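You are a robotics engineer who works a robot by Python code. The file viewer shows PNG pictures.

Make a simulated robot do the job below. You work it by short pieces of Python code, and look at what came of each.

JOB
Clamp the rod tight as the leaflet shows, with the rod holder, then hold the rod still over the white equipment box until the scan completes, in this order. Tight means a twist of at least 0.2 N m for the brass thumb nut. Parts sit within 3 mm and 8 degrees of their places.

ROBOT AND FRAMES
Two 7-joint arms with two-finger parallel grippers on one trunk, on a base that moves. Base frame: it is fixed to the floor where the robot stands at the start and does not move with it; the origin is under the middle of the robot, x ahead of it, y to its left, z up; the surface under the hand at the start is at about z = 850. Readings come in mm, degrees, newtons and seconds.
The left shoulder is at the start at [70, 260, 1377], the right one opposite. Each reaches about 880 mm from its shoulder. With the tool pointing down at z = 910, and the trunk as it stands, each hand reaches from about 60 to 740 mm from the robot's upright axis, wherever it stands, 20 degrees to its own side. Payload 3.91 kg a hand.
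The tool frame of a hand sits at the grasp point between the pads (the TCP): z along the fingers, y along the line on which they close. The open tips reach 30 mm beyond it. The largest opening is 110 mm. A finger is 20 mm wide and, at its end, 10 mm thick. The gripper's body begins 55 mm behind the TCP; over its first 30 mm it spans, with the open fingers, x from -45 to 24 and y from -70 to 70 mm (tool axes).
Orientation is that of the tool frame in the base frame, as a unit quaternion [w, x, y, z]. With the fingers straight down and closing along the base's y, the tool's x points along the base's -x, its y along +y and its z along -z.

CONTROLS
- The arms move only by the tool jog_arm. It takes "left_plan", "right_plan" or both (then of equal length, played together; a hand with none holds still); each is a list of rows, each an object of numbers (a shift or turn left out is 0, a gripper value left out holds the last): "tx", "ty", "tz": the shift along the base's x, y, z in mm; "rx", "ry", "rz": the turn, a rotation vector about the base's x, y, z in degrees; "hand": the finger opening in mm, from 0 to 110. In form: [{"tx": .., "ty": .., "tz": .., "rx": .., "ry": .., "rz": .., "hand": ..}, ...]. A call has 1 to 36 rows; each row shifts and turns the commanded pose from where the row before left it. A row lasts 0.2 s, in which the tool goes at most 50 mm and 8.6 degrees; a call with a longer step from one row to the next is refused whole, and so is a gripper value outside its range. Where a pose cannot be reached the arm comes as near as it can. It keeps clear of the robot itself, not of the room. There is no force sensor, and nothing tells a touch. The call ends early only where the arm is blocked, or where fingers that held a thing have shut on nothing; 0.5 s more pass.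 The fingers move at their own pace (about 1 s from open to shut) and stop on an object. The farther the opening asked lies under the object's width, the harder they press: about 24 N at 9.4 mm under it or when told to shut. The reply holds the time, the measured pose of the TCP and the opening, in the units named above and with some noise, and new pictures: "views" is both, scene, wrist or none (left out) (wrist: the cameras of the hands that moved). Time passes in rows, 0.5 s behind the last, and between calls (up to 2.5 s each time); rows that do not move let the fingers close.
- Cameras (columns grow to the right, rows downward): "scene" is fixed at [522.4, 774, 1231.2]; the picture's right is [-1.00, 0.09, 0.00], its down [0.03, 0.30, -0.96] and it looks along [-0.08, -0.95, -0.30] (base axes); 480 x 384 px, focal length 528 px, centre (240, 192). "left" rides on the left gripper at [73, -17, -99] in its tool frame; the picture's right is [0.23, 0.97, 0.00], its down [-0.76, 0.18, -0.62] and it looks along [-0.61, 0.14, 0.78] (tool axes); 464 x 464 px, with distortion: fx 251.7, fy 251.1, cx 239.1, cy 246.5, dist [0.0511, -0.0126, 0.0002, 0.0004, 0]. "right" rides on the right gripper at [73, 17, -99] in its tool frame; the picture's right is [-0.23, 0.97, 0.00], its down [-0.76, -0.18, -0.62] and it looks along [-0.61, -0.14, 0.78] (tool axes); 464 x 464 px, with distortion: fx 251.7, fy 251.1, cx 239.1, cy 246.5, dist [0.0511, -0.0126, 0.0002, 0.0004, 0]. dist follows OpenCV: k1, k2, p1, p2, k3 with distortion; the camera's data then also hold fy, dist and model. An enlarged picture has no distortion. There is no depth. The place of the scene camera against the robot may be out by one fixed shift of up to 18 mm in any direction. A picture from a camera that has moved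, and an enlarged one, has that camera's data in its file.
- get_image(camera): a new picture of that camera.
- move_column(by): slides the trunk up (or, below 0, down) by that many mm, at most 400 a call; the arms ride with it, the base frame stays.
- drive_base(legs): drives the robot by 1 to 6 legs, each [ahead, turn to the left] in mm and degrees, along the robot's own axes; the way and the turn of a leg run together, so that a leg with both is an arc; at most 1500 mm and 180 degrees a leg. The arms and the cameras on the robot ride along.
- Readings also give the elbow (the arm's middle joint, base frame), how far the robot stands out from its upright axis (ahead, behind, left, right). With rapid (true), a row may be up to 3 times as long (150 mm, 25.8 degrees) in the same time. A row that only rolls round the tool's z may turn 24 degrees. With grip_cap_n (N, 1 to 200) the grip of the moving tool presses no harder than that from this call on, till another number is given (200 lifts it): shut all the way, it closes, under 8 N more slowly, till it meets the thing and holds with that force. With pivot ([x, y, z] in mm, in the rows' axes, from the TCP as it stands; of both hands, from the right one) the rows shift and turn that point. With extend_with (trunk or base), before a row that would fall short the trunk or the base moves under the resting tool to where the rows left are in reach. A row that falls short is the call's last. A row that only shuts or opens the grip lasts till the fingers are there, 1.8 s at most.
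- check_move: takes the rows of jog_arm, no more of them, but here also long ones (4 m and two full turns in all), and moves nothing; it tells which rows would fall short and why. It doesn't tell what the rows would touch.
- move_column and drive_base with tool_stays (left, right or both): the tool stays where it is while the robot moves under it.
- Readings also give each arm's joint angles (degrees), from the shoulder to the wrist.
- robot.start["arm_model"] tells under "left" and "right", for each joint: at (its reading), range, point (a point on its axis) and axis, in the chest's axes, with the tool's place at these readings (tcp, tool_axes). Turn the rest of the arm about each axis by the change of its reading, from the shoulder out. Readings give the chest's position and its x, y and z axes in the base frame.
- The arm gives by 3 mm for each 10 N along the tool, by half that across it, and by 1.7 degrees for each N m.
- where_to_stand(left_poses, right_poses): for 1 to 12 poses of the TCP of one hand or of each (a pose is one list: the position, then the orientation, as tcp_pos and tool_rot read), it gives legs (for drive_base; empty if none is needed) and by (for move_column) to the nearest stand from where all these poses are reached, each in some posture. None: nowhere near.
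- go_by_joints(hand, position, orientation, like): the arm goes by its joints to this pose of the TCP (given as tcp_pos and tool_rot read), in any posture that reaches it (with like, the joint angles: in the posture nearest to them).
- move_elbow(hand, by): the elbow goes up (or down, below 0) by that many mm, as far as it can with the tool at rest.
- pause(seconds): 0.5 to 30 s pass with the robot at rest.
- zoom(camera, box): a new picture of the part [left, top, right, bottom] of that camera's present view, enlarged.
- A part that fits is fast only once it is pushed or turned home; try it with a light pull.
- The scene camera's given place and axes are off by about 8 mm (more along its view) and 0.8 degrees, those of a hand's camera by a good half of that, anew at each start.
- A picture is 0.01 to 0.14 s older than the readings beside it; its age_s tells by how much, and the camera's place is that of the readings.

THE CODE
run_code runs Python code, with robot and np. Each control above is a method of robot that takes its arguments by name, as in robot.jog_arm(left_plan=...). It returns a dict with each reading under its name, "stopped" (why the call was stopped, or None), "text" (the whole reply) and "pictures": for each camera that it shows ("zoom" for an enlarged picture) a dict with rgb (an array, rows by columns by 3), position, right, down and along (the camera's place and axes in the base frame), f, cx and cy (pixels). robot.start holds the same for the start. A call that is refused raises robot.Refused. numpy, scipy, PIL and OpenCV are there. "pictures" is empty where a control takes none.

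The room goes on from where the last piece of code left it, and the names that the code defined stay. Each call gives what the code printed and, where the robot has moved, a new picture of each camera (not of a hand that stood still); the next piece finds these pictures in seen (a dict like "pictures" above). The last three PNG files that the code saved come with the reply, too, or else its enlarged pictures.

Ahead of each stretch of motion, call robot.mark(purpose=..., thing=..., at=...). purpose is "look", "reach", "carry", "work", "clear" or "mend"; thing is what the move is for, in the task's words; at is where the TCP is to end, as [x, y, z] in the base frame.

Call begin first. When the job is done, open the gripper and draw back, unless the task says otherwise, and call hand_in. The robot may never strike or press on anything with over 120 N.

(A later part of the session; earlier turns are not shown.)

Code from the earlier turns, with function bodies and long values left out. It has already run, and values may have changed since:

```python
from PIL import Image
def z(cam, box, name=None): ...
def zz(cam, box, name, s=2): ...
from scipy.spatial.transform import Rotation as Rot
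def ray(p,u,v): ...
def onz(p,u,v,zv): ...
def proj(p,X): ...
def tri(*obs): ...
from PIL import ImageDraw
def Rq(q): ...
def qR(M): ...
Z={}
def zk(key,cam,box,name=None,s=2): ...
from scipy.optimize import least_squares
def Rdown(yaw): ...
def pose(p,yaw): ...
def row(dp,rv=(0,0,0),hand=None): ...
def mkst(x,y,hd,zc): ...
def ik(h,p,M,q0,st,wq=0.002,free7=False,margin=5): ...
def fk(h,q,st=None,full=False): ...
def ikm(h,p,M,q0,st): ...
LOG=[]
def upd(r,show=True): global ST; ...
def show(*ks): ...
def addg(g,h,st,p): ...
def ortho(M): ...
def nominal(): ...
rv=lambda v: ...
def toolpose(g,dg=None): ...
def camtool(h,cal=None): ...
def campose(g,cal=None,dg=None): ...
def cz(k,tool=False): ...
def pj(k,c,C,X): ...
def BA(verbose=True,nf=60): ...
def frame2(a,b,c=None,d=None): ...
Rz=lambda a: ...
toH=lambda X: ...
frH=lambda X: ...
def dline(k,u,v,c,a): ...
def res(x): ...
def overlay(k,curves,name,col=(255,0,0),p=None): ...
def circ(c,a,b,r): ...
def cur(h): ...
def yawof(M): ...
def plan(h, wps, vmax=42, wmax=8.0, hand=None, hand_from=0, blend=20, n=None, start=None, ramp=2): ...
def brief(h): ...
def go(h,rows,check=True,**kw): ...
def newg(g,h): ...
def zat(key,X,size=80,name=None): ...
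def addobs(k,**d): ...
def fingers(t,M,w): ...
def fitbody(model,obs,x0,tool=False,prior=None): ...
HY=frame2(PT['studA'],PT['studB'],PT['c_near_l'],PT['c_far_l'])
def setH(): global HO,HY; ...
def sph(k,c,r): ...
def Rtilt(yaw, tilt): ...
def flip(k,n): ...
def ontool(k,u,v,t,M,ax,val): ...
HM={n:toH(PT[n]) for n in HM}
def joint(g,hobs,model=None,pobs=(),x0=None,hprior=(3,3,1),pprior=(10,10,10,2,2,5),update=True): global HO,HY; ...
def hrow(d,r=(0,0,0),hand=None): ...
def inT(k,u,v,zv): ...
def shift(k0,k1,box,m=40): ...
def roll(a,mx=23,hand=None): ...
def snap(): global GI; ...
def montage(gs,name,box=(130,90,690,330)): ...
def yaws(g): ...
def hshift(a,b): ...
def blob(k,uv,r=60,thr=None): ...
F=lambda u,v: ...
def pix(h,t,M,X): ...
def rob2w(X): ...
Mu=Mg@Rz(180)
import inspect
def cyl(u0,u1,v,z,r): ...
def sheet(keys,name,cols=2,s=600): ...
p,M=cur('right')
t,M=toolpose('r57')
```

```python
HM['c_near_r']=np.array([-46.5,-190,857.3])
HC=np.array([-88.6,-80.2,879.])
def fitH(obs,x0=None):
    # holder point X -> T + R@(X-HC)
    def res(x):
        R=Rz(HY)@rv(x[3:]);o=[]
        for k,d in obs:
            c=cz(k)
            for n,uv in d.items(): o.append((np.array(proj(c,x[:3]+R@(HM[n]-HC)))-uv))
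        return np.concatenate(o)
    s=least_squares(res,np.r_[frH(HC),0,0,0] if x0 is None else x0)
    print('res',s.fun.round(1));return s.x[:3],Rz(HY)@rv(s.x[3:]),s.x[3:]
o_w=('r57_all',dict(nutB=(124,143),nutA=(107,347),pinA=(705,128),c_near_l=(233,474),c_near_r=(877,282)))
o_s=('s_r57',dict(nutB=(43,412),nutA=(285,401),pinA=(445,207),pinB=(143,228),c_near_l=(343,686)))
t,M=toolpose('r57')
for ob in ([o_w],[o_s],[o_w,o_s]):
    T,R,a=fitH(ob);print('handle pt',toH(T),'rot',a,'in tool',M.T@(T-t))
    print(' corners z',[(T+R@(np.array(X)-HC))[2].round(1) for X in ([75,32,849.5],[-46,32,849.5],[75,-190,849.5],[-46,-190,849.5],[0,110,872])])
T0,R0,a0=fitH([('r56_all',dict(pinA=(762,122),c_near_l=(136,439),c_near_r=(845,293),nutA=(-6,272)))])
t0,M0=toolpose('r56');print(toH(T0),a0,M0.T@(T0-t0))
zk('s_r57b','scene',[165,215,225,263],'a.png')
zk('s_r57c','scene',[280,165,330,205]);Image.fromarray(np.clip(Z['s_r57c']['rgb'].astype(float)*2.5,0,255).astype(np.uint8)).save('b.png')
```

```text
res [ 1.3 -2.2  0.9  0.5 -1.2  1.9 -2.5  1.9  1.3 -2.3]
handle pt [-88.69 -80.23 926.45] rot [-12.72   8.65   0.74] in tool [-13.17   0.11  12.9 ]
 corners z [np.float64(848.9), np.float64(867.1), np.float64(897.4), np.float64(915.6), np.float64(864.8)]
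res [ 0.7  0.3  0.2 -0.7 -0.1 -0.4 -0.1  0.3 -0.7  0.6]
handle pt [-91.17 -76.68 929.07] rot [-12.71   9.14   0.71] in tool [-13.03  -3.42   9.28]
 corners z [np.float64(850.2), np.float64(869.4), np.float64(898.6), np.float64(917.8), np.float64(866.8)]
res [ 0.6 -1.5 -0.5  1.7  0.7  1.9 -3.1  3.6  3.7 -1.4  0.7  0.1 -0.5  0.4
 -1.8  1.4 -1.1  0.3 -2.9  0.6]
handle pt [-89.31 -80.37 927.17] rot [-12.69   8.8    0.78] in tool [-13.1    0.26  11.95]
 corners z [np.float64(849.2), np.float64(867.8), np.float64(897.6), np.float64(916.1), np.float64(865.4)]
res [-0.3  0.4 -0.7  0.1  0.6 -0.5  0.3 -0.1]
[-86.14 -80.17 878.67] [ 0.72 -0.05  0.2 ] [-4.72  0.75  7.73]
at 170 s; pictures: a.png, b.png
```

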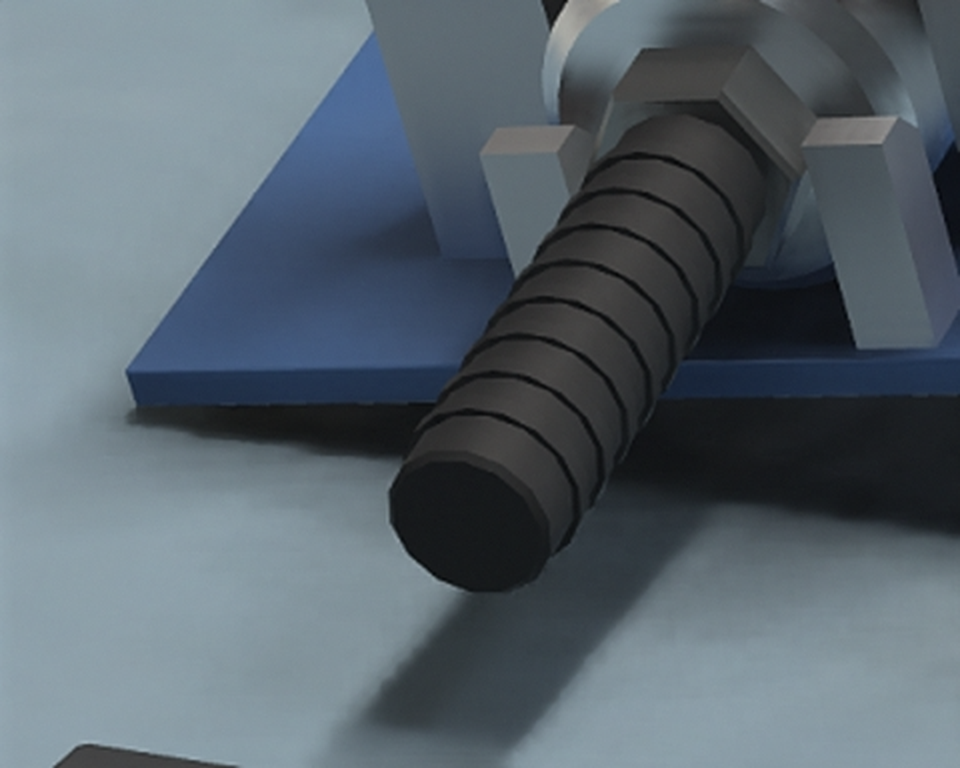

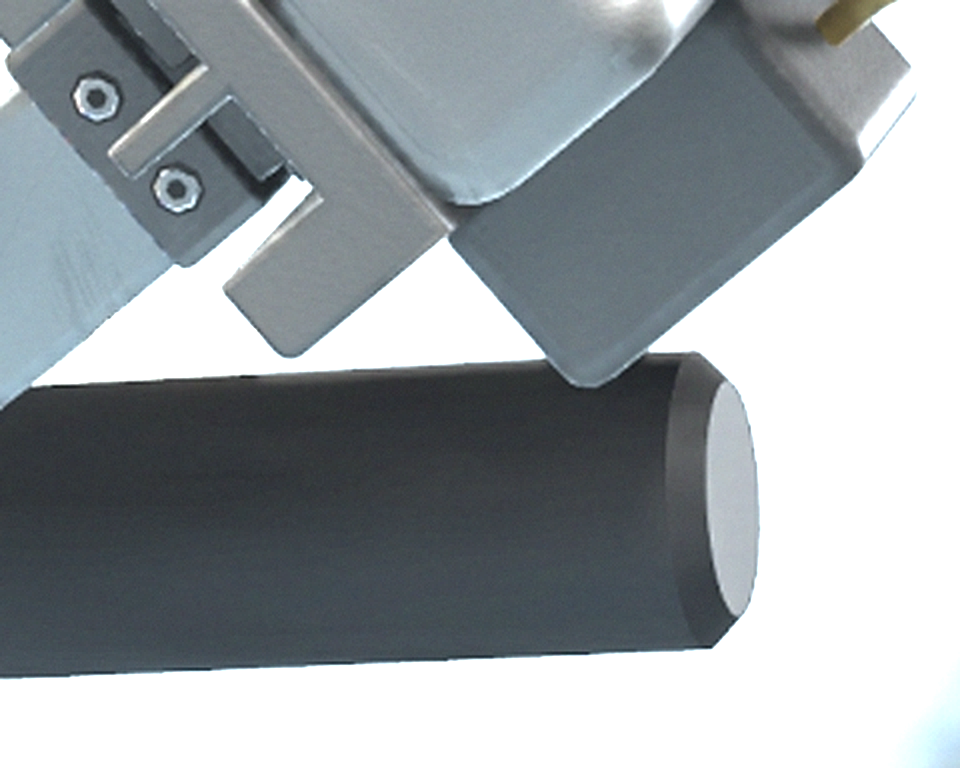

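```python
for i,L in enumerate(LOG):
    print(i,L['time'],L['left_gripper_width'],L['right_gripper_width'],L['left_tcp_pos'],L['right_tcp_pos'],L['right_tool_rot'])
for L in LOG[-4:]:
    a,b=fk('right',L['right_joint angles'],L);Mm=Rq(L['right_tool_rot'])
    print(a-np.array(L['right_tcp_pos']),Rz(HY).T@np.degrees(Rot.from_matrix(Mm@b.T).as_rotvec()))
print({k:v for k,v in HM.items()})
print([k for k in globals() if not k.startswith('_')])
```

```text
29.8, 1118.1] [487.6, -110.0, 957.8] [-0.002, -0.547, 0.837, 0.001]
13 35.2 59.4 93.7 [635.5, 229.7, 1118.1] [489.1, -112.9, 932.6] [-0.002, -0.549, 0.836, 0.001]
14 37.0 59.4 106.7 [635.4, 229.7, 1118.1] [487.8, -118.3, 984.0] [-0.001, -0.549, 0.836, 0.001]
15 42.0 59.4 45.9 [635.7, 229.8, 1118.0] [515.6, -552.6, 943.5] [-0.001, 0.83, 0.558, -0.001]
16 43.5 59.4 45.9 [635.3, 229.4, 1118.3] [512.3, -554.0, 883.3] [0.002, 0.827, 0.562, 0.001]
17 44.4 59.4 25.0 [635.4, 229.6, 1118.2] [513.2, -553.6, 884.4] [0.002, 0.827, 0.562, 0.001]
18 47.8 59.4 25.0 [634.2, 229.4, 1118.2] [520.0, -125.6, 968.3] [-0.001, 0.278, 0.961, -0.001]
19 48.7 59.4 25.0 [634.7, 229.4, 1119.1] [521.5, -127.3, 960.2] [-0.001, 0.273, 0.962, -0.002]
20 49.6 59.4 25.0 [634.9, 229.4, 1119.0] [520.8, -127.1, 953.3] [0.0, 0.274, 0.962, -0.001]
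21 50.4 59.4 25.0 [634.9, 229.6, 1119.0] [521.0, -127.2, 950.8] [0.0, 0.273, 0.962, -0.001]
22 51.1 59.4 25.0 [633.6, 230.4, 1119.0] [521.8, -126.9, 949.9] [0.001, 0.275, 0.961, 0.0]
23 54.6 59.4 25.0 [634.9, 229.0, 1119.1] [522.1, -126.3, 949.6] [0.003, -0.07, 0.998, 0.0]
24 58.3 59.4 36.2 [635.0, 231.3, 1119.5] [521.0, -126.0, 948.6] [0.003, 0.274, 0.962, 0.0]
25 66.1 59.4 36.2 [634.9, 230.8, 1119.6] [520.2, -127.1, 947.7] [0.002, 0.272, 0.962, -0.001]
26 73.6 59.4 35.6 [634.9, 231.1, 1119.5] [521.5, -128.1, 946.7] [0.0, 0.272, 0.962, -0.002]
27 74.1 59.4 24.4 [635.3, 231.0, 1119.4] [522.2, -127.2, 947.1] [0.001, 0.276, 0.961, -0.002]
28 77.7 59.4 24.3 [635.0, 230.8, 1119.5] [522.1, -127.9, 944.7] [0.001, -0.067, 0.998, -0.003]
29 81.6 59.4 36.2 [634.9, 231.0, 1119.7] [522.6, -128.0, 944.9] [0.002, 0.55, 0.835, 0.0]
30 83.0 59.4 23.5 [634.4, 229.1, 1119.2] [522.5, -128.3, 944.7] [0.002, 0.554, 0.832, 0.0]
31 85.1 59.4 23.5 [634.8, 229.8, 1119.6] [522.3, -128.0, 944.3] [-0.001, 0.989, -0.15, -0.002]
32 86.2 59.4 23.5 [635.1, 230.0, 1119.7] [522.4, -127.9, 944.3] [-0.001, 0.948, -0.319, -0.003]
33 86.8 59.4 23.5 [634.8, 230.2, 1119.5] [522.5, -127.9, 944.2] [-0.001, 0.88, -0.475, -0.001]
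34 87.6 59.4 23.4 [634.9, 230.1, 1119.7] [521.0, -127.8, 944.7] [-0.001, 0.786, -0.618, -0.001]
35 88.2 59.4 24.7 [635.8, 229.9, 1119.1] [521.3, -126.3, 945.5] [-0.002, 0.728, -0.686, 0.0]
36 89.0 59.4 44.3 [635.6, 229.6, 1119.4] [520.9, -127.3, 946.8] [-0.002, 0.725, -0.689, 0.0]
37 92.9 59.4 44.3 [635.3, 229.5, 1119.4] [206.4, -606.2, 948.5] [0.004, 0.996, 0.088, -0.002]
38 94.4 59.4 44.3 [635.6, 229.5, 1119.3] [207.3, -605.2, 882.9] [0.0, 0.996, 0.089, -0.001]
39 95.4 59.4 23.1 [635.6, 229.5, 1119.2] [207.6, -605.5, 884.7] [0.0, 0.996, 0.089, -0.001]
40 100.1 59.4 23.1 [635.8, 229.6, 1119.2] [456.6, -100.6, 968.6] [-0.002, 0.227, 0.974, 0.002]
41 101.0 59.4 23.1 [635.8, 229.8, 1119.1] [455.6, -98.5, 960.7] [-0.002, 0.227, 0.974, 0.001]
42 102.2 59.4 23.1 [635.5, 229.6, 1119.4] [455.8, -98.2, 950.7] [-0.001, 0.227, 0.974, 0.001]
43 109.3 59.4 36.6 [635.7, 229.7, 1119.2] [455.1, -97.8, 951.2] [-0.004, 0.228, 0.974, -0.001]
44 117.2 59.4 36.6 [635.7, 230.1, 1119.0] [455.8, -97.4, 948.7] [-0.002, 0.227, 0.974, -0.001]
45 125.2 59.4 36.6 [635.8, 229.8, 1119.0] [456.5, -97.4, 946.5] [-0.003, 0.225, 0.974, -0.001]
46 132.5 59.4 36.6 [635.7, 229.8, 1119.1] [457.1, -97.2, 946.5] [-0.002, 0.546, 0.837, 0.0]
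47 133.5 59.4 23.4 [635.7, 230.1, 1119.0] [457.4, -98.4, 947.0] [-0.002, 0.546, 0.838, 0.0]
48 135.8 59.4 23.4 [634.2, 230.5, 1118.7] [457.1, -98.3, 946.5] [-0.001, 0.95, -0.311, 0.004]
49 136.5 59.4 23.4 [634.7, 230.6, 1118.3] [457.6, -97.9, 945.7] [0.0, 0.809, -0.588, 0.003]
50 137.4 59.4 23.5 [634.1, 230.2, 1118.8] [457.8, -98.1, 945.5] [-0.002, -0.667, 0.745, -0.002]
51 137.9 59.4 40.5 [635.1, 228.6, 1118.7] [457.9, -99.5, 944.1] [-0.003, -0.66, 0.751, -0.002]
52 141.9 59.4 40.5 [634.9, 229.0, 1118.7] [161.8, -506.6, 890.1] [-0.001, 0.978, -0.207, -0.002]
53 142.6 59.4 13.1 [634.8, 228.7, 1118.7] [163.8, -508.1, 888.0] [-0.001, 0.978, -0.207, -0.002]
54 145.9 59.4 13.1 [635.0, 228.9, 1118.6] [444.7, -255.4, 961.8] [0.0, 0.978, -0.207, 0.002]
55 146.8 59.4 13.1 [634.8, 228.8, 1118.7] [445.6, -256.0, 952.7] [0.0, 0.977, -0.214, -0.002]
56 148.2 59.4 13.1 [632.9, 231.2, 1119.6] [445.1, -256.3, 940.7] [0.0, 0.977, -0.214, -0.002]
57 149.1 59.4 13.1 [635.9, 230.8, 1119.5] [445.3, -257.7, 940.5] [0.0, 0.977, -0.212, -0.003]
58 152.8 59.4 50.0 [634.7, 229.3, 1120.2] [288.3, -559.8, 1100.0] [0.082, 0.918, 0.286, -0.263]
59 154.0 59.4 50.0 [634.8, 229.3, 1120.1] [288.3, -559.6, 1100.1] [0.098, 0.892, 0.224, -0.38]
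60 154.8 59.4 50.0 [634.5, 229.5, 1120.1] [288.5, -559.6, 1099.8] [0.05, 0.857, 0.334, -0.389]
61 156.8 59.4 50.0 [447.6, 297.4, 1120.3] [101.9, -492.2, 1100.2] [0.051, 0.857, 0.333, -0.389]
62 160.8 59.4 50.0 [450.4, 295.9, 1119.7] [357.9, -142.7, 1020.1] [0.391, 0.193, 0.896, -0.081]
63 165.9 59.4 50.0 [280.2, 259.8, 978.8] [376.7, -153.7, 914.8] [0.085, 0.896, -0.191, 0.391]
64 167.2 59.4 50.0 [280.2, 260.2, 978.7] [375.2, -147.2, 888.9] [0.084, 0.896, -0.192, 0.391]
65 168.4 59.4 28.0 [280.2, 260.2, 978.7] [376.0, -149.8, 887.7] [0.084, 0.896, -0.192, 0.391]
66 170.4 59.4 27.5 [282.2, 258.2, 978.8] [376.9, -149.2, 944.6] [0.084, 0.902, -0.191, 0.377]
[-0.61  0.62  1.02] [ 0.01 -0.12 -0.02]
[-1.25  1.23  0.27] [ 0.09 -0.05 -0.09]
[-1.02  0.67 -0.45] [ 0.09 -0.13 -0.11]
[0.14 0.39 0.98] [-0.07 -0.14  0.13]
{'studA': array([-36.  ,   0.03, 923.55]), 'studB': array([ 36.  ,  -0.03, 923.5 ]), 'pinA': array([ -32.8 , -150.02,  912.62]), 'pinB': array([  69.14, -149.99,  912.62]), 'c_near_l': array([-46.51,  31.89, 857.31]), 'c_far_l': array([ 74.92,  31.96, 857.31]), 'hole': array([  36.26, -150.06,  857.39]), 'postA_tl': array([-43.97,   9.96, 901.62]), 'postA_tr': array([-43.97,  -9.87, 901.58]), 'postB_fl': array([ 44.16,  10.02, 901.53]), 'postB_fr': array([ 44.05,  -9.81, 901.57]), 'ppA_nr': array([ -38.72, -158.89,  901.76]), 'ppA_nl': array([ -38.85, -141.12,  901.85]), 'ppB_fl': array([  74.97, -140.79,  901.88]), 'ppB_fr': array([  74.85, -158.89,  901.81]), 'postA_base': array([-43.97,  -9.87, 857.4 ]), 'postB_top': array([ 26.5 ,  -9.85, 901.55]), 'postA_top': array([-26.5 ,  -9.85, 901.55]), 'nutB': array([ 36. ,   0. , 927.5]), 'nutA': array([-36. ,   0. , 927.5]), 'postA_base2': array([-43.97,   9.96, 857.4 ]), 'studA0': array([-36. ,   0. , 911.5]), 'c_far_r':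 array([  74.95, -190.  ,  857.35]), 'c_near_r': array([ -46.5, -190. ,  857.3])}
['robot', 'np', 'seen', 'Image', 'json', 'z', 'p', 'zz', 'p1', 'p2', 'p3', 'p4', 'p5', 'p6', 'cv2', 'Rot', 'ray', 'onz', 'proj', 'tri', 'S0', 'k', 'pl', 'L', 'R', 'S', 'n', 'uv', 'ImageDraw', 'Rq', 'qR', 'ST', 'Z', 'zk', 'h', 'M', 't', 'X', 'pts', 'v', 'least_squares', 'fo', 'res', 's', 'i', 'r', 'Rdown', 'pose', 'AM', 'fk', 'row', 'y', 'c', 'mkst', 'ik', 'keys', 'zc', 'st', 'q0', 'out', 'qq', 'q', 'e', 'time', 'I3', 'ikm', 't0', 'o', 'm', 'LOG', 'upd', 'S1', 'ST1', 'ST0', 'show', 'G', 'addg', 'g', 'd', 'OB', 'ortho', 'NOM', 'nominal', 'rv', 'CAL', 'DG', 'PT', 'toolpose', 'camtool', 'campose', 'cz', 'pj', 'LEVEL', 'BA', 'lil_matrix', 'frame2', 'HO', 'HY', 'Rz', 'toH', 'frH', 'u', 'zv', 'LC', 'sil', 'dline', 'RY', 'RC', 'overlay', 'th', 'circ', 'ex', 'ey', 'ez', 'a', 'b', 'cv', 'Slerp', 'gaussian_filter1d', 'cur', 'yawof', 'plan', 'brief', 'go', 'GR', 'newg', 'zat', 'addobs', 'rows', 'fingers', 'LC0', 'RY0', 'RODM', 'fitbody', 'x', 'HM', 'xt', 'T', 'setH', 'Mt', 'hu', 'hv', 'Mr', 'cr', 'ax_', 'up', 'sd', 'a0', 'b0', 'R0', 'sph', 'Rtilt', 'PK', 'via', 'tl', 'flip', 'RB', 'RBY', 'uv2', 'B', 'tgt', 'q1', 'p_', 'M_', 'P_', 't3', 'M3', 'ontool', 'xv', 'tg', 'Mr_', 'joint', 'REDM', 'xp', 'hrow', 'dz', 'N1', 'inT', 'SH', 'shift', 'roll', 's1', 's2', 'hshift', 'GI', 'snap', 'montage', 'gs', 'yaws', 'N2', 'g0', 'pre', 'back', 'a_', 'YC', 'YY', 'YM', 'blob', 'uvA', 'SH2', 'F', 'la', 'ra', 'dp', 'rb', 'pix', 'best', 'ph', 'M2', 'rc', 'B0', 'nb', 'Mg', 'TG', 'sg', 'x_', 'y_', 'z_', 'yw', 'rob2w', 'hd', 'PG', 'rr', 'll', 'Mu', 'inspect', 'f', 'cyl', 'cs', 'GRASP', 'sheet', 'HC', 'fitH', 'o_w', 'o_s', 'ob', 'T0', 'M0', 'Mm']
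at 170 s; pictures: none, as the robot has not moved
```

```python
A=[];Y=[]
for i,L in enumerate(LOG):
    x,y,hd=L['robot x, y, heading'];Rb=Rz(hd).T;o=np.array([x,y,0])
    c=Rb@(np.array(L['chest position'])-o);zax=Rb@np.array(L['chest axes'][2])
    el=sum(Rb@(np.array(L[h+'_elbow'])-o) for h in('left','right'))
    wr=sum(Rb@(np.array(L[h+'_tcp_pos'])-200*Rq(L[h+'_tool_rot'])[:,2]-o) for h in('left','right'))
    A.append(np.r_[el[:2],wr[:2]]);Y.append(np.r_[c[:2],zax[:2]*1000])
    print(i,L['time'],c[:2].round(1),(zax[:2]*1000).round(1),el[:2].round(),wr[:2].round())
print(Rz(HY).T@np.degrees(Rot.from_matrix(Rq(LOG[66]['right_tool_rot'])@Rq(LOG[65]['right_tool_rot']).T).as_rotvec()))
print(Rz(HY).T@np.degrees(Rot.from_matrix(toolpose('r57')[1]@toolpose('r56')[1].T).as_rotvec()))
print(Rz(HY).T@np.degrees(Rot.from_matrix(toolpose('r57')[1]@Mu.T).as_rotvec()))
```

```text
0 2.0 [ 0.7 -1.1] [ 1.  -1.2] [ 632. -431.] [ 686. -534.]
1 4.0 [0.1 0.4] [ 0.  -0.1] [ 645. -257.] [ 701. -349.]
2 6.6 [1.5 1.3] [ 0.2 -0.2] [ 593. -112.] [ 721. -232.]
3 8.7 [1.3 1.4] [ 0.  -0.1] [ 617. -157.] [ 714. -279.]
4 12.1 [1.5 0.3] [ 0.5 -0.2] [ 664. -430.] [ 755. -554.]
5 13.8 [-1.3 -0.3] [-0.6 -0.3] [ 653. -440.] [ 749. -554.]
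6 15.3 [ 0.4 -0.3] [ 0.6 -0.3] [ 651. -415.] [ 754. -541.]
7 19.3 [-0.   0.7] [ 0.  -0.3] [ 592. -125.] [ 858. -156.]
8 24.9 [0.4 1.1] [0.3 0. ] [ 591. -129.] [ 927. -179.]
9 27.1 [-0.2  1. ] [ 0.2 -0. ] [656. -85.] [ 952. -175.]
10 28.3 [-0.2  0.9] [ 0.3 -0.1] [656. -85.] [ 952. -175.]
11 32.6 [1.  0.4] [0.2 0.2] [800. 301.] [878. 395.]
12 33.5 [0.9 0.4] [0.2 0.2] [799. 311.] [880. 401.]
13 35.2 [1.  0.4] [0.2 0.2] [792. 310.] [882. 398.]
14 37.0 [0.8 0.3] [0.2 0.2] [800. 299.] [883. 392.]
15 42.0 [1.  0.4] [0.4 0.4] [756.  16.] [1055.   -7.]
16 43.5 [ 0.7 -0.2] [ 0.2 -0.2] [759.  31.] [1051.  -10.]
17 44.4 [ 0.9 -0. ] [ 0.2 -0. ] [759.  30.] [1051.   -9.]
18 47.8 [1.2 0.4] [ 0.6 -0.1] [801. 317.] [914. 396.]
19 48.7 [1.3 0.9] [0.1 0.3] [801. 317.] [917. 395.]
20 49.6 [1.5 0.9] [0.3 0.3] [798. 318.] [916. 395.]
21 50.4 [1.4 1.1] [0.3 0.4] [799. 315.] [916. 395.]
22 51.1 [-1.5  0.4] [-0.6  0.3] [798. 315.] [915. 396.]
23 54.6 [0.5 1.1] [0.4 0.1] [794. 291.] [916. 395.]
24 58.3 [-0.6  1.7] [0.1 0.6] [797. 319.] [914. 398.]
25 66.1 [0.3 0. ] [0.2 0.1] [797. 319.] [914. 396.]
26 73.6 [0.3 1. ] [0.1 0.4] [801. 317.] [916. 396.]
27 74.1 [0.8 1. ] [0.5 0.5] [801. 322.] [917. 397.]
28 77.7 [0.6 0.7] [0.2 0.2] [795. 294.] [916. 397.]
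29 81.6 [-1.1  1.2] [0.1 0.3] [797. 312.] [916. 396.]
30 83.0 [-0.6  1. ] [0.4 0.1] [796. 313.] [917. 394.]
31 85.1 [-0.5  0.7] [-0.2 -0.3] [791. 292.] [918. 394.]
32 86.2 [-1.5  0.9] [ 0.  -0.1] [793. 292.] [919. 395.]
33 86.8 [-1.9  1. ] [-0.2  0. ] [793. 292.] [918. 395.]
34 87.6 [-0.2  1.2] [-0.2  0. ] [793. 292.] [916. 394.]
35 88.2 [-0.3  1.3] [0.2 0.3] [797. 291.] [916. 396.]
36 89.0 [-0.7  0.9] [0. 0.] [793. 289.] [916. 394.]
37 92.9 [0.1 0.6] [-0.2 -0.2] [ 505. -158.] [ 781. -160.]
38 94.4 [0.4 0.7] [ 0.1 -0.1] [ 543. -147.] [ 782. -160.]
39 95.4 [0.4 0.7] [ 0.1 -0.1] [ 541. -140.] [ 782. -161.]
40 100.1 [ 0.3 -0.5] [0.2 0.1] [797. 311.] [848. 398.]
41 101.0 [ 0.3 -0.3] [0.2 0.3] [795. 313.] [846. 400.]
42 102.2 [ 0.  -0.6] [0. 0.] [797. 315.] [846. 400.]
43 109.3 [-1.1  1.4] [0.2 0.2] [798. 326.] [846. 401.]
44 117.2 [-0.6  0.5] [0.  0.5] [792. 331.] [846. 402.]
45 125.2 [1.  0.1] [0.2 0.3] [795. 327.] [847. 402.]
46 132.5 [-0.3  0.2] [0.2 0.2] [796. 327.] [847. 402.]
47 133.5 [-0.4  0.5] [0.1 0.4] [792. 325.] [848. 401.]
48 135.8 [-0.3  0.5] [-0.4  0.3] [792. 310.] [844. 401.]
49 136.5 [0.8 2.5] [0.1 0.4] [792. 307.] [845. 402.]
50 137.4 [-0.5  1.2] [-0.4 -0. ] [792. 310.] [845. 402.]
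51 137.9 [1.9 0.8] [ 0.4 -0.1] [790. 310.] [848. 400.]
52 141.9 [-0.8  1.2] [0.1 0.3] [ 532. -145.] [706. -84.]
53 142.6 [-0.7  0.8] [ 0.1 -0.1] [ 530. -142.] [708. -85.]
54 145.9 [-0.5  1.2] [0.2 0.2] [803. 149.] [887. 248.]
55 146.8 [-0.7  0.9] [0.1 0. ] [801. 152.] [889. 248.]
56 148.2 [-2.3  0.4] [-2.   0.3] [800. 152.] [886. 249.]
57 149.1 [2.4 1.2] [0.8 0.3] [799. 153.] [890. 248.]
58 152.8 [-0.1  0.7] [ 0.2 -0.2] [716. -16.] [904.  -5.]
59 154.0 [-0.   0.6] [ 0.3 -0.2] [760.  40.] [938.  17.]
60 154.8 [-0.3  0.8] [-0.1 -0.1] [762.  41.] [938.  17.]
61 156.8 [ 4.  -0.1] [-1.9 -0.3] [771.  40.] [945.  15.]
62 160.8 [ 5.7 -0.7] [0.1 0. ] [712. 143.] [831. 333.]
63 165.9 [ 5.8 -1.1] [ 0.2 -0.2] [705. 246.] [627. 291.]
64 167.2 [ 5.7 -0.6] [0.2 0.2] [720. 261.] [624. 297.]
65 168.4 [ 5.6 -0.7] [0.1 0.1] [719. 262.] [625. 295.]
66 170.4 [ 8.3 -0. ] [1.5 0.1] [666. 244.] [633. 295.]
[-0.41  1.7   0.1 ]
[-0.4   1.66  0.  ]
[-0.44  1.57  0.07]
at 170 s; pictures: none, as the robot has not moved
```

```python
zk('r57_p','right',[180,155,280,255],'a.png')
zk('s_r57p','scene',[238,180,273,208+2],'b.png')
im=Image.fromarray(Z['r55_all']['rgb']).crop((360,270,560,470)).resize((800,800),Image.LANCZOS)
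im2=Image.fromarray(Z['s_r55']['rgb']).crop((240,320,400,570)).resize((512,800),Image.LANCZOS)
W_=Image.new('RGB',(1312,800));W_.paste(im,(0,0));W_.paste(im2,(800,0));W_.save('c.png')
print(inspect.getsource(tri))
for a,b in [((396,323),(274,374)),((399,367),(325,379)),((502,304),(312,337)),((511,347),(356,341))]:
    X=tri([(cz('r55_all'),a),(cz('s_r55'),b)]) if len(inspect.signature(tri).parameters)==1 else None
    print(X)
```

```text
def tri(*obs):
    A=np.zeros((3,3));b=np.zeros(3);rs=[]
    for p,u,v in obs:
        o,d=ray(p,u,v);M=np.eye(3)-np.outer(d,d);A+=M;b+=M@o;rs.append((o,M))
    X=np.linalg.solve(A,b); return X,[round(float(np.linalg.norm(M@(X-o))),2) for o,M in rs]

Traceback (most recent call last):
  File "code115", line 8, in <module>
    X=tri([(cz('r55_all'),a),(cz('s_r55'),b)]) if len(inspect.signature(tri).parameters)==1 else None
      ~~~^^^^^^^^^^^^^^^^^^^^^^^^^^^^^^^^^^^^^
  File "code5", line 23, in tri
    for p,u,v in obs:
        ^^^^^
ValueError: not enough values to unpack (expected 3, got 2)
at 170 s; pictures: a.png, b.png, c.png
```

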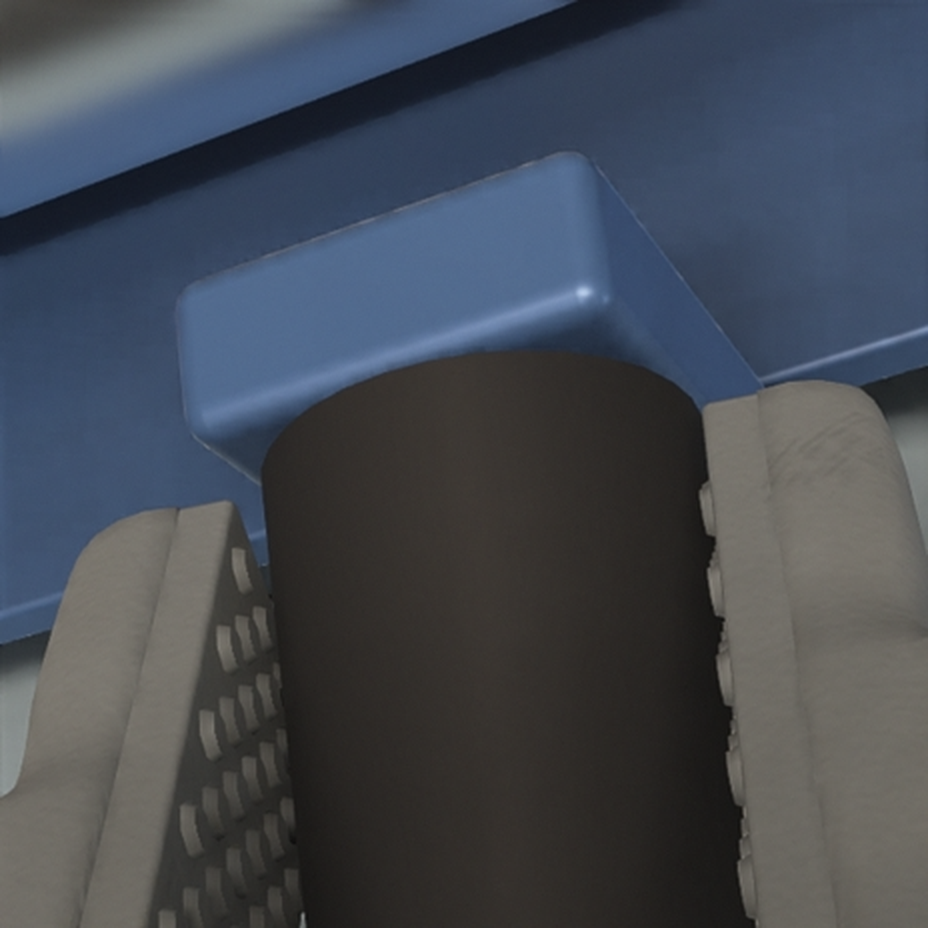

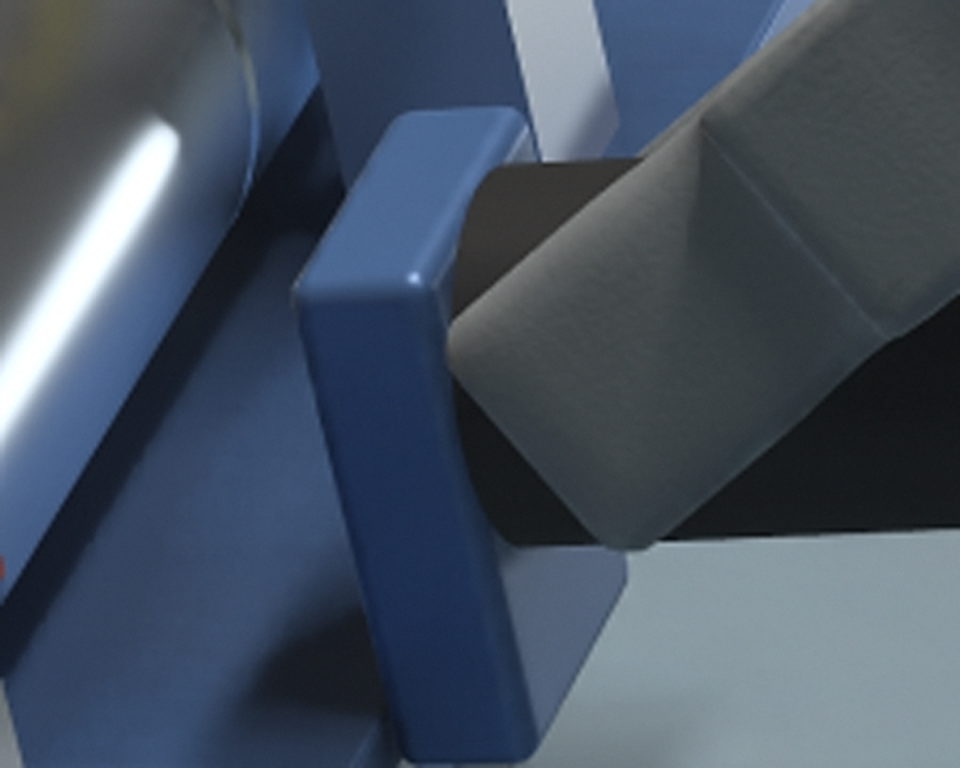

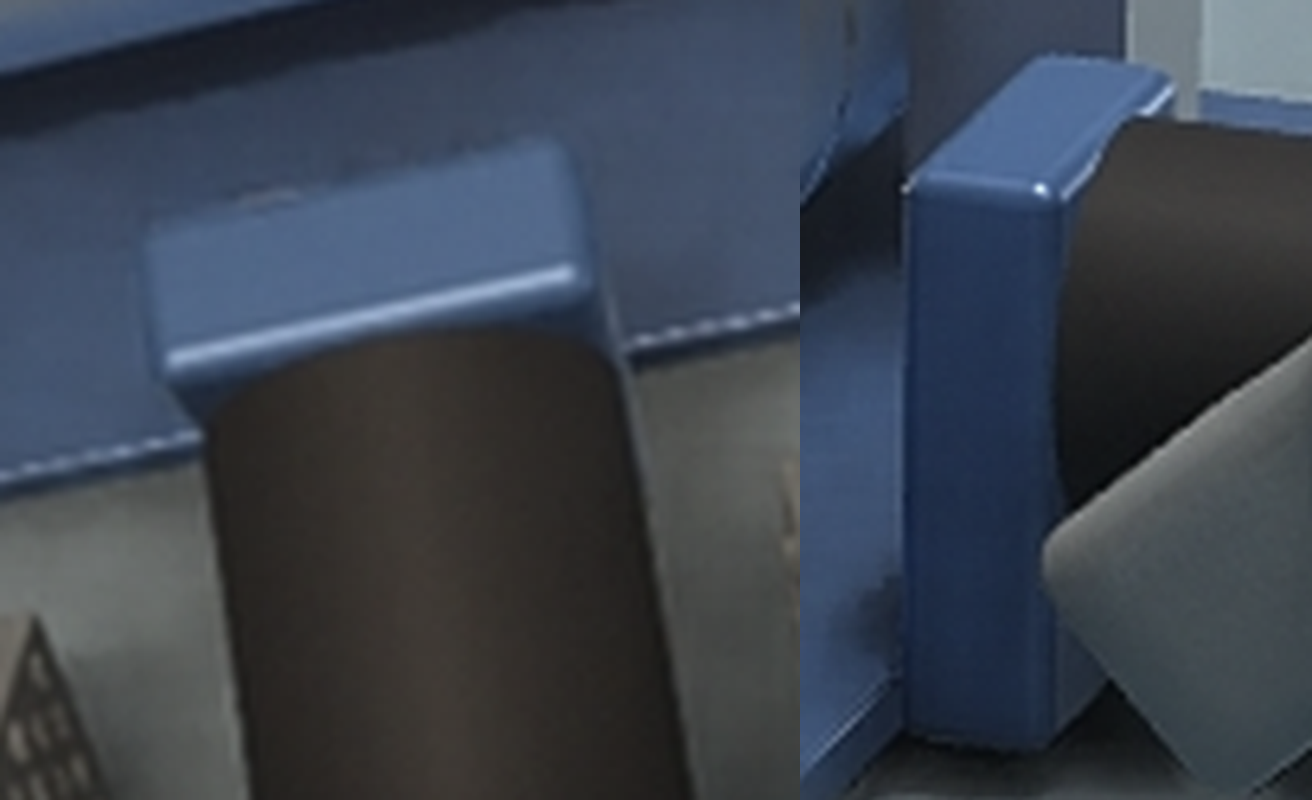

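```python
zk('s_r57d','scene',[168,232,188,248],'a.png')
T,R,a=fitH([o_w,o_s])
cs_=cz('s_r57d')
print(proj(cs_,T+R@(np.array([75,32,857.3])-HC)),proj(cs_,T+R@(np.array([75,32,853.3])-HC)))
for a_,b_ in [((396,325),(273,375)),((400,365),(321,381)),((502,302),(313,335)),((510,343),(358,340))]:
    X,e=tri((cz('r55_all'),*a_),(cz('s_r55'),*b_));print(toH(X),e)
print(toH(onz(cz('s_r55'),273,547,853)))
Image.fromarray(Z['s_leaf9']['rgb']).crop((620,610,740,700)).resize((960,720),Image.LANCZOS).save('b.png')
```

```text
res [ 0.6 -1.5 -0.5  1.7  0.7  1.9 -3.1  3.6  3.7 -1.4  0.7  0.1 -0.5  0.4
 -1.8  1.4 -1.1  0.3 -2.9  0.6]
[302.28 320.39] [321.11 379.95]
[-46.38 -66.72 892.92] [0.79, 0.79]
[-57.01 -66.47 893.03] [1.01, 1.01]
[-46.79 -92.97 893.56] [0.65, 0.65]
[-57.1  -93.19 893.49] [0.56, 0.56]
[-47.32 -67.39 853.  ]
at 170 s; pictures: a.png, b.png
```

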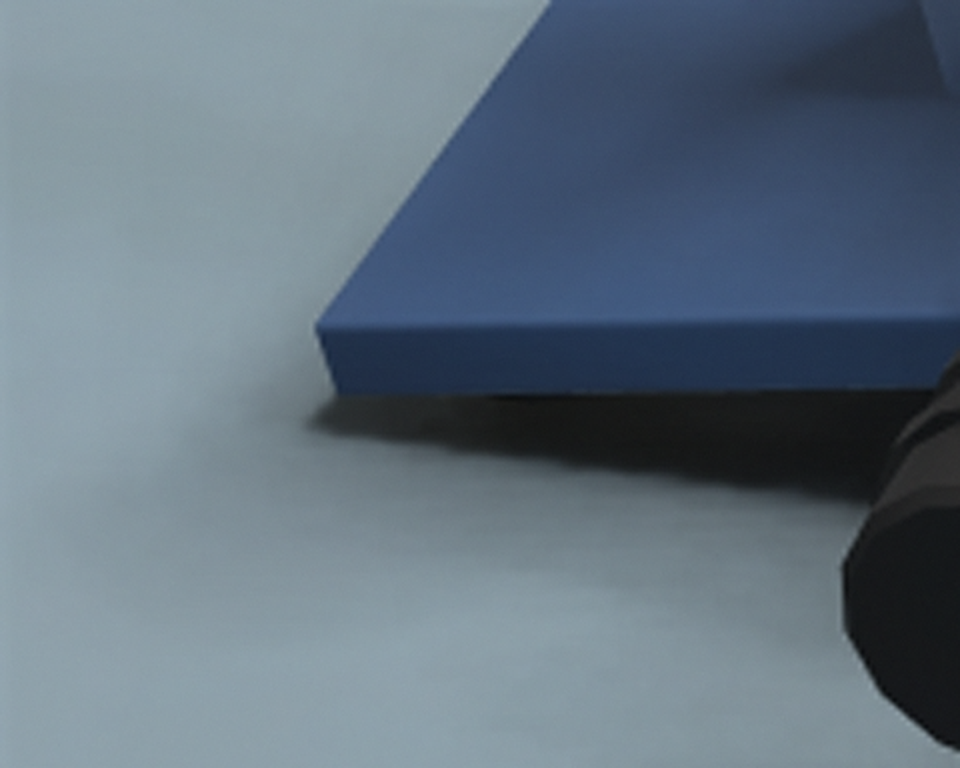

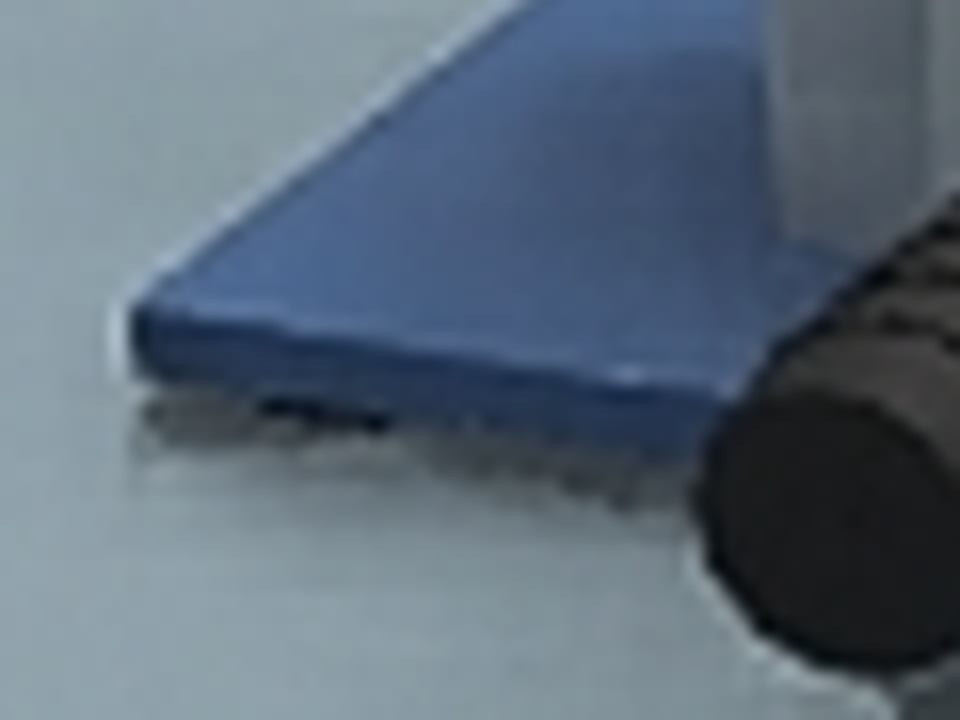

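```python
p,M=cur('right')
robot.mark(purpose='mend',thing='rod holder',at=(p+[0,0,-46]).tolist())
rows=plan('right',[(p+[0,0,-48],None)],vmax=13,ramp=3)
print(len(rows))
go('right',rows)
newg('r58','right');zk('r58_all','right',[0,0,464,464])
t,M=toolpose('r58');print(toH(t),yawof(M)-HY,Rz(HY).T@np.degrees(Rot.from_matrix(M@Mu.T).as_rotvec()))
zat('s_r58',frH([-60,-80,900]),150)
show('r58_all','s_r58')
```

```text
7
right t 172.4 pos [ 374.7 -147.9  902.5] yaw 156.28 tilt [ 38.82 -17.04] w 27.5 q [54.1, 7.1, -100.1, 91.6, -58.3, -83.3, -19.2] chest [-78.1, 49.5, 1380.4] stopped None
[-90.59 -78.75 903.41] 180.4786621008001 [ 0.06 -0.73  0.48]
at 172 s; pictures: scene, right, a.png, b.png
```

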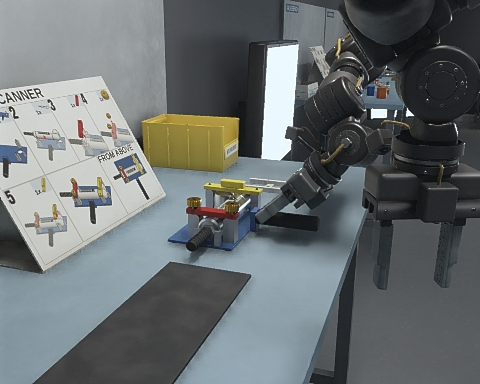

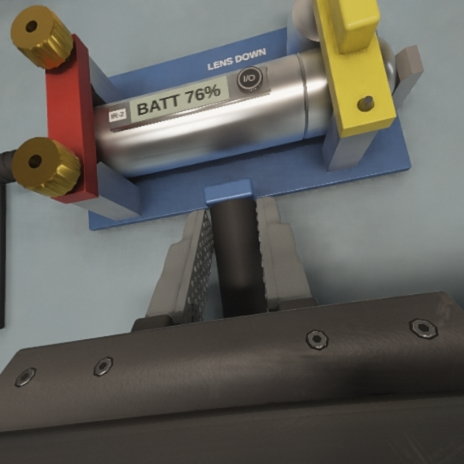

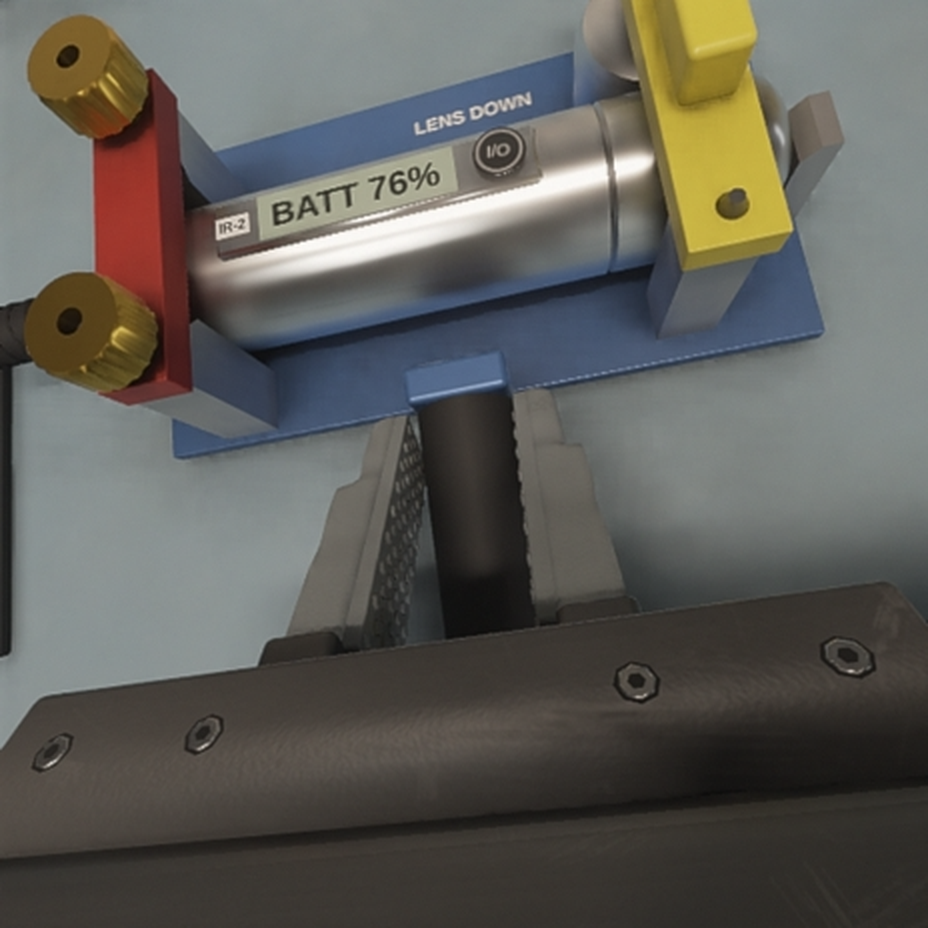

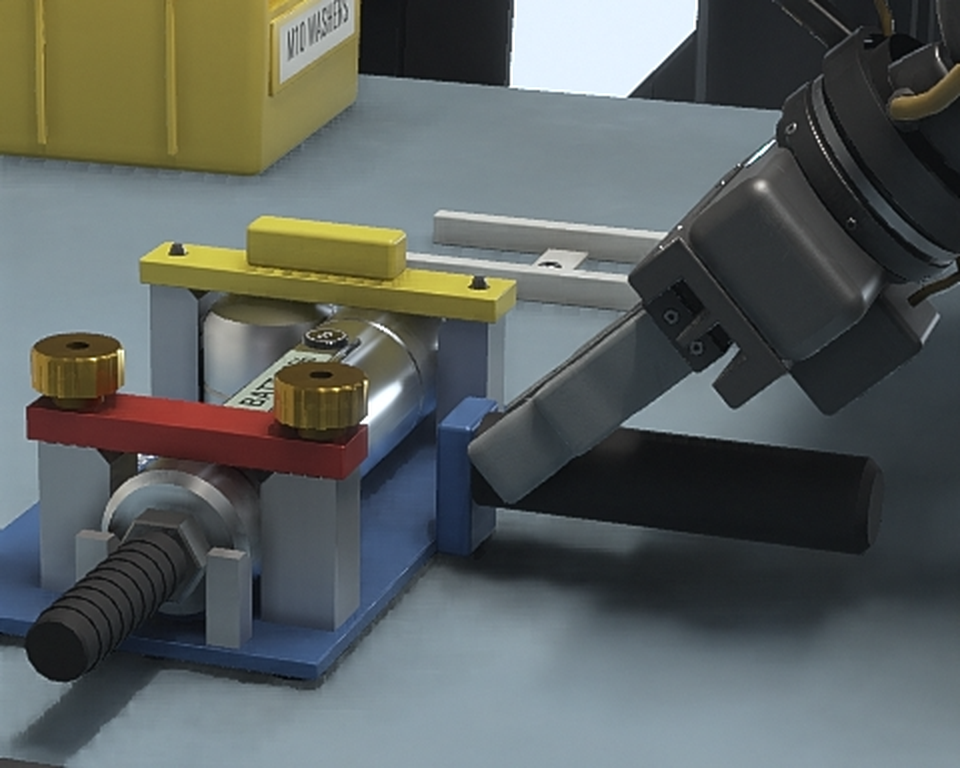

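```python
o_w=('r58_all',dict(nutB=(68,56),nutA=(70,320),pinA=(738,194),c_near_l=(174,456),c_near_r=(823,331)))
o_s=('s_r58',dict(nutB=(78,345),nutA=(322,375),pinA=(478,277),pinB=(177,243),c_near_l=(319,666)))
for ob in ([o_w],[o_s],[o_w,o_s]):
    T,R,a=fitH(ob);print('handle pt',toH(T),'rot',a,'rel',Rz(HY).T@(t-T))
# scene offsets in the earlier level state for reference
T,R,a=fitH([('s_r56',dict(nutA=(114,306),pinA=(331,173),c_near_l=(107,699))),('s_leaf9',dict(nutB=(738,495),pinB=(798,433)))]);print(toH(T),a)
```

```text
res [ 0.4 -0.3  0.4  0.2 -0.6  0.6 -1.3  0.2  0.9 -0.9]
handle pt [-91.02 -78.89 879.5 ] rot [ 0.28 -0.04  0.08] rel [ 0.43  0.14 23.91]
res [ 0.3  0.8  1.   0.2  1.1 -0.7 -1.1  0.4 -1.3 -0.7]
handle pt [-94.14 -76.06 879.99] rot [ 0.   -0.12  0.3 ] rel [ 3.55 -2.69 23.42]
res [ 0.7  4.   1.7  5.1  0.7  3.2 -0.   3.1  2.4  0.5 -2.4 -2.3 -3.  -3.1
 -2.3 -1.6 -3.1 -0.4 -5.7 -5.3]
handle pt [-91.88 -79.19 879.36] rot [ 0.17 -0.1   0.22] rel [ 1.28  0.44 24.04]
res [-0.2  0.3 -0.2 -0.1  0.2  0.1 -0.1 -1.   0.4  0.4]
[-88.55 -80.14 879.17] [-0.02  0.13  0.09]
at 172 s; pictures: none, as the robot has not moved
```

```python
p,M=cur('right')
d=Rz(HY)@np.array([24,0.5,-11.0])
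robot.mark(purpose='mend',thing='rod holder',at=(p+d+[2,-1,-4]).tolist())
rows=[row([0,0,0],hand=42),row([0,0,0])]+plan('right',[(p+d,None)],vmax=14)
go('right',rows)
newg('r59','right');zk('r59_all','right',[0,0,464,464])
t,M=toolpose('r59');print(toH(t),yawof(M)-HY,Rz(HY).T@np.degrees(Rot.from_matrix(M@Mu.T).as_rotvec()))
zat('s_r59',frH([-60,-80,900]),150)
show('r59_all','s_r59')
```

```text
right t 174.2 pos [ 398.5 -159.   886.8] yaw 156.24 tilt [ 38.46 -17.07] w 41.6 q [59.7, 5.0, -109.4, 86.3, -49.9, -75.3, -19.2] chest [-77.9, 49.0, 1380.0] stopped None
[-64.83 -79.01 887.29] 180.46538635802574 [-0.17 -0.28  0.47]
at 174 s; pictures: scene, right, a.png, b.png
```

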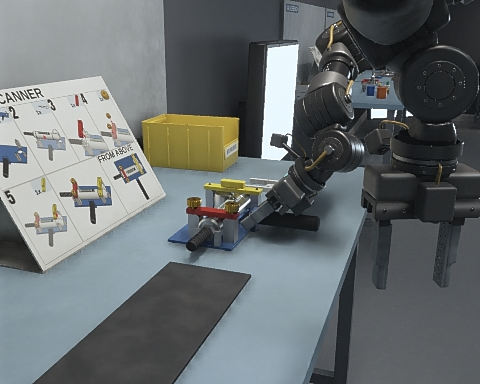

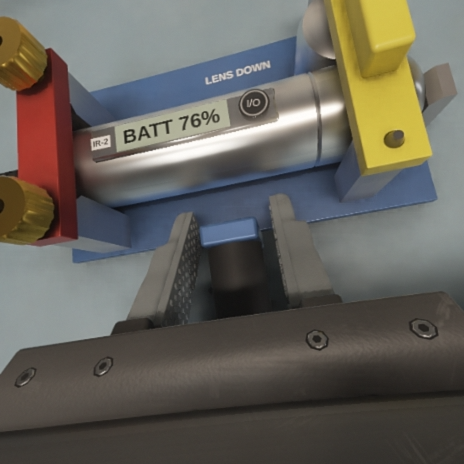

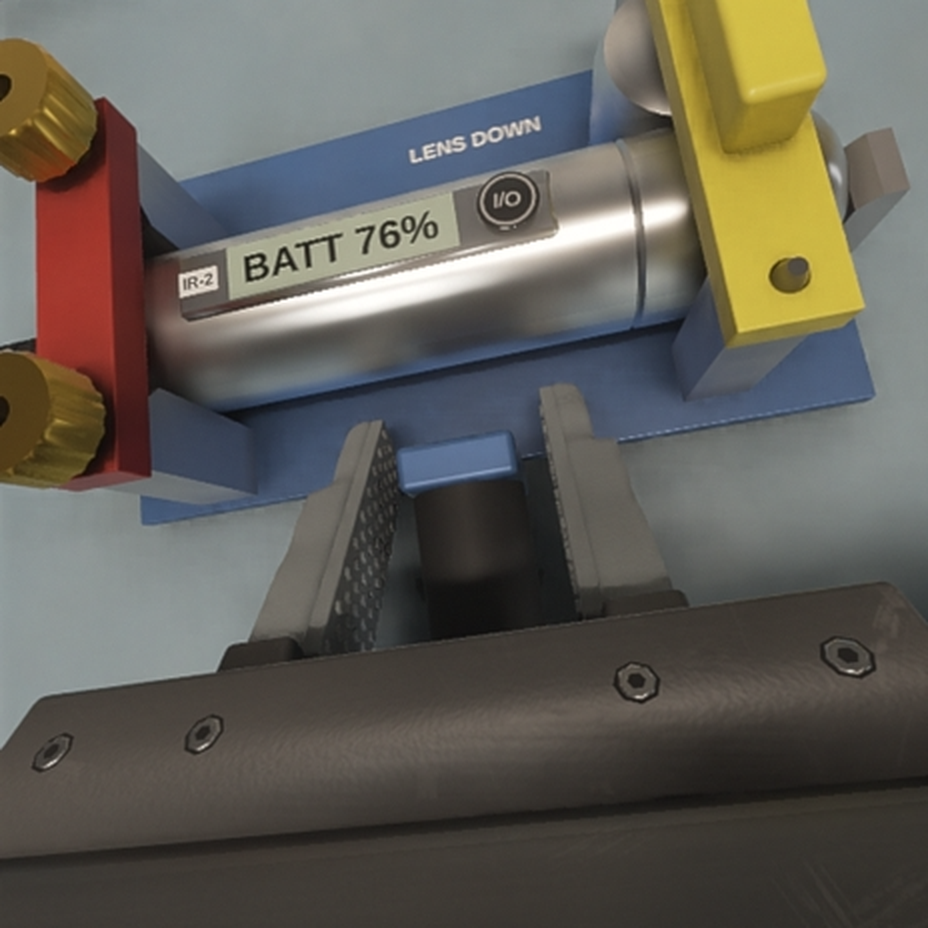

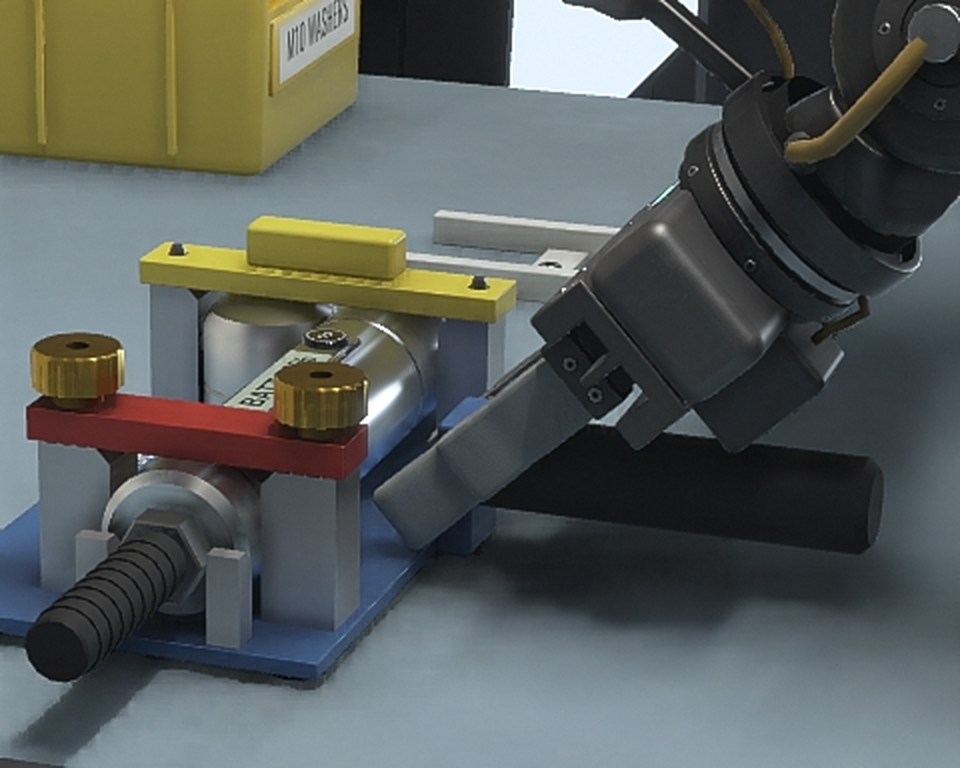

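```python
robot.mark(purpose='reach',thing='rod holder',at=cur('right')[0].tolist())
go('right',[dict(hand=0),row([0,0,0])],check=False)
newg('r60','right');zk('r60_all','right',[0,0,464,464])
t,M=toolpose('r60');print(toH(t),yawof(M)-HY,Rz(HY).T@np.degrees(Rot.from_matrix(M@Mu.T).as_rotvec()))
zat('s_r60',frH([-60,-80,900]),150)
zk('r60_p','right',[180,185,290,295])
show('r60_all','s_r60','r60_p')
```

```text
right t 175.7 pos [ 398.5 -158.9  886.7] yaw 156.16 tilt [ 38.49 -17.03] w 27.9 q [59.6, 5.1, -109.1, 86.3, -50.1, -75.4, -19.2] chest [-77.5, 48.9, 1380.0] stopped None
[-64.89 -78.87 887.23] 180.36858547214337 [-0.07 -0.25  0.37]
at 176 s; pictures: scene, right, a.png, b.png, c.png
```

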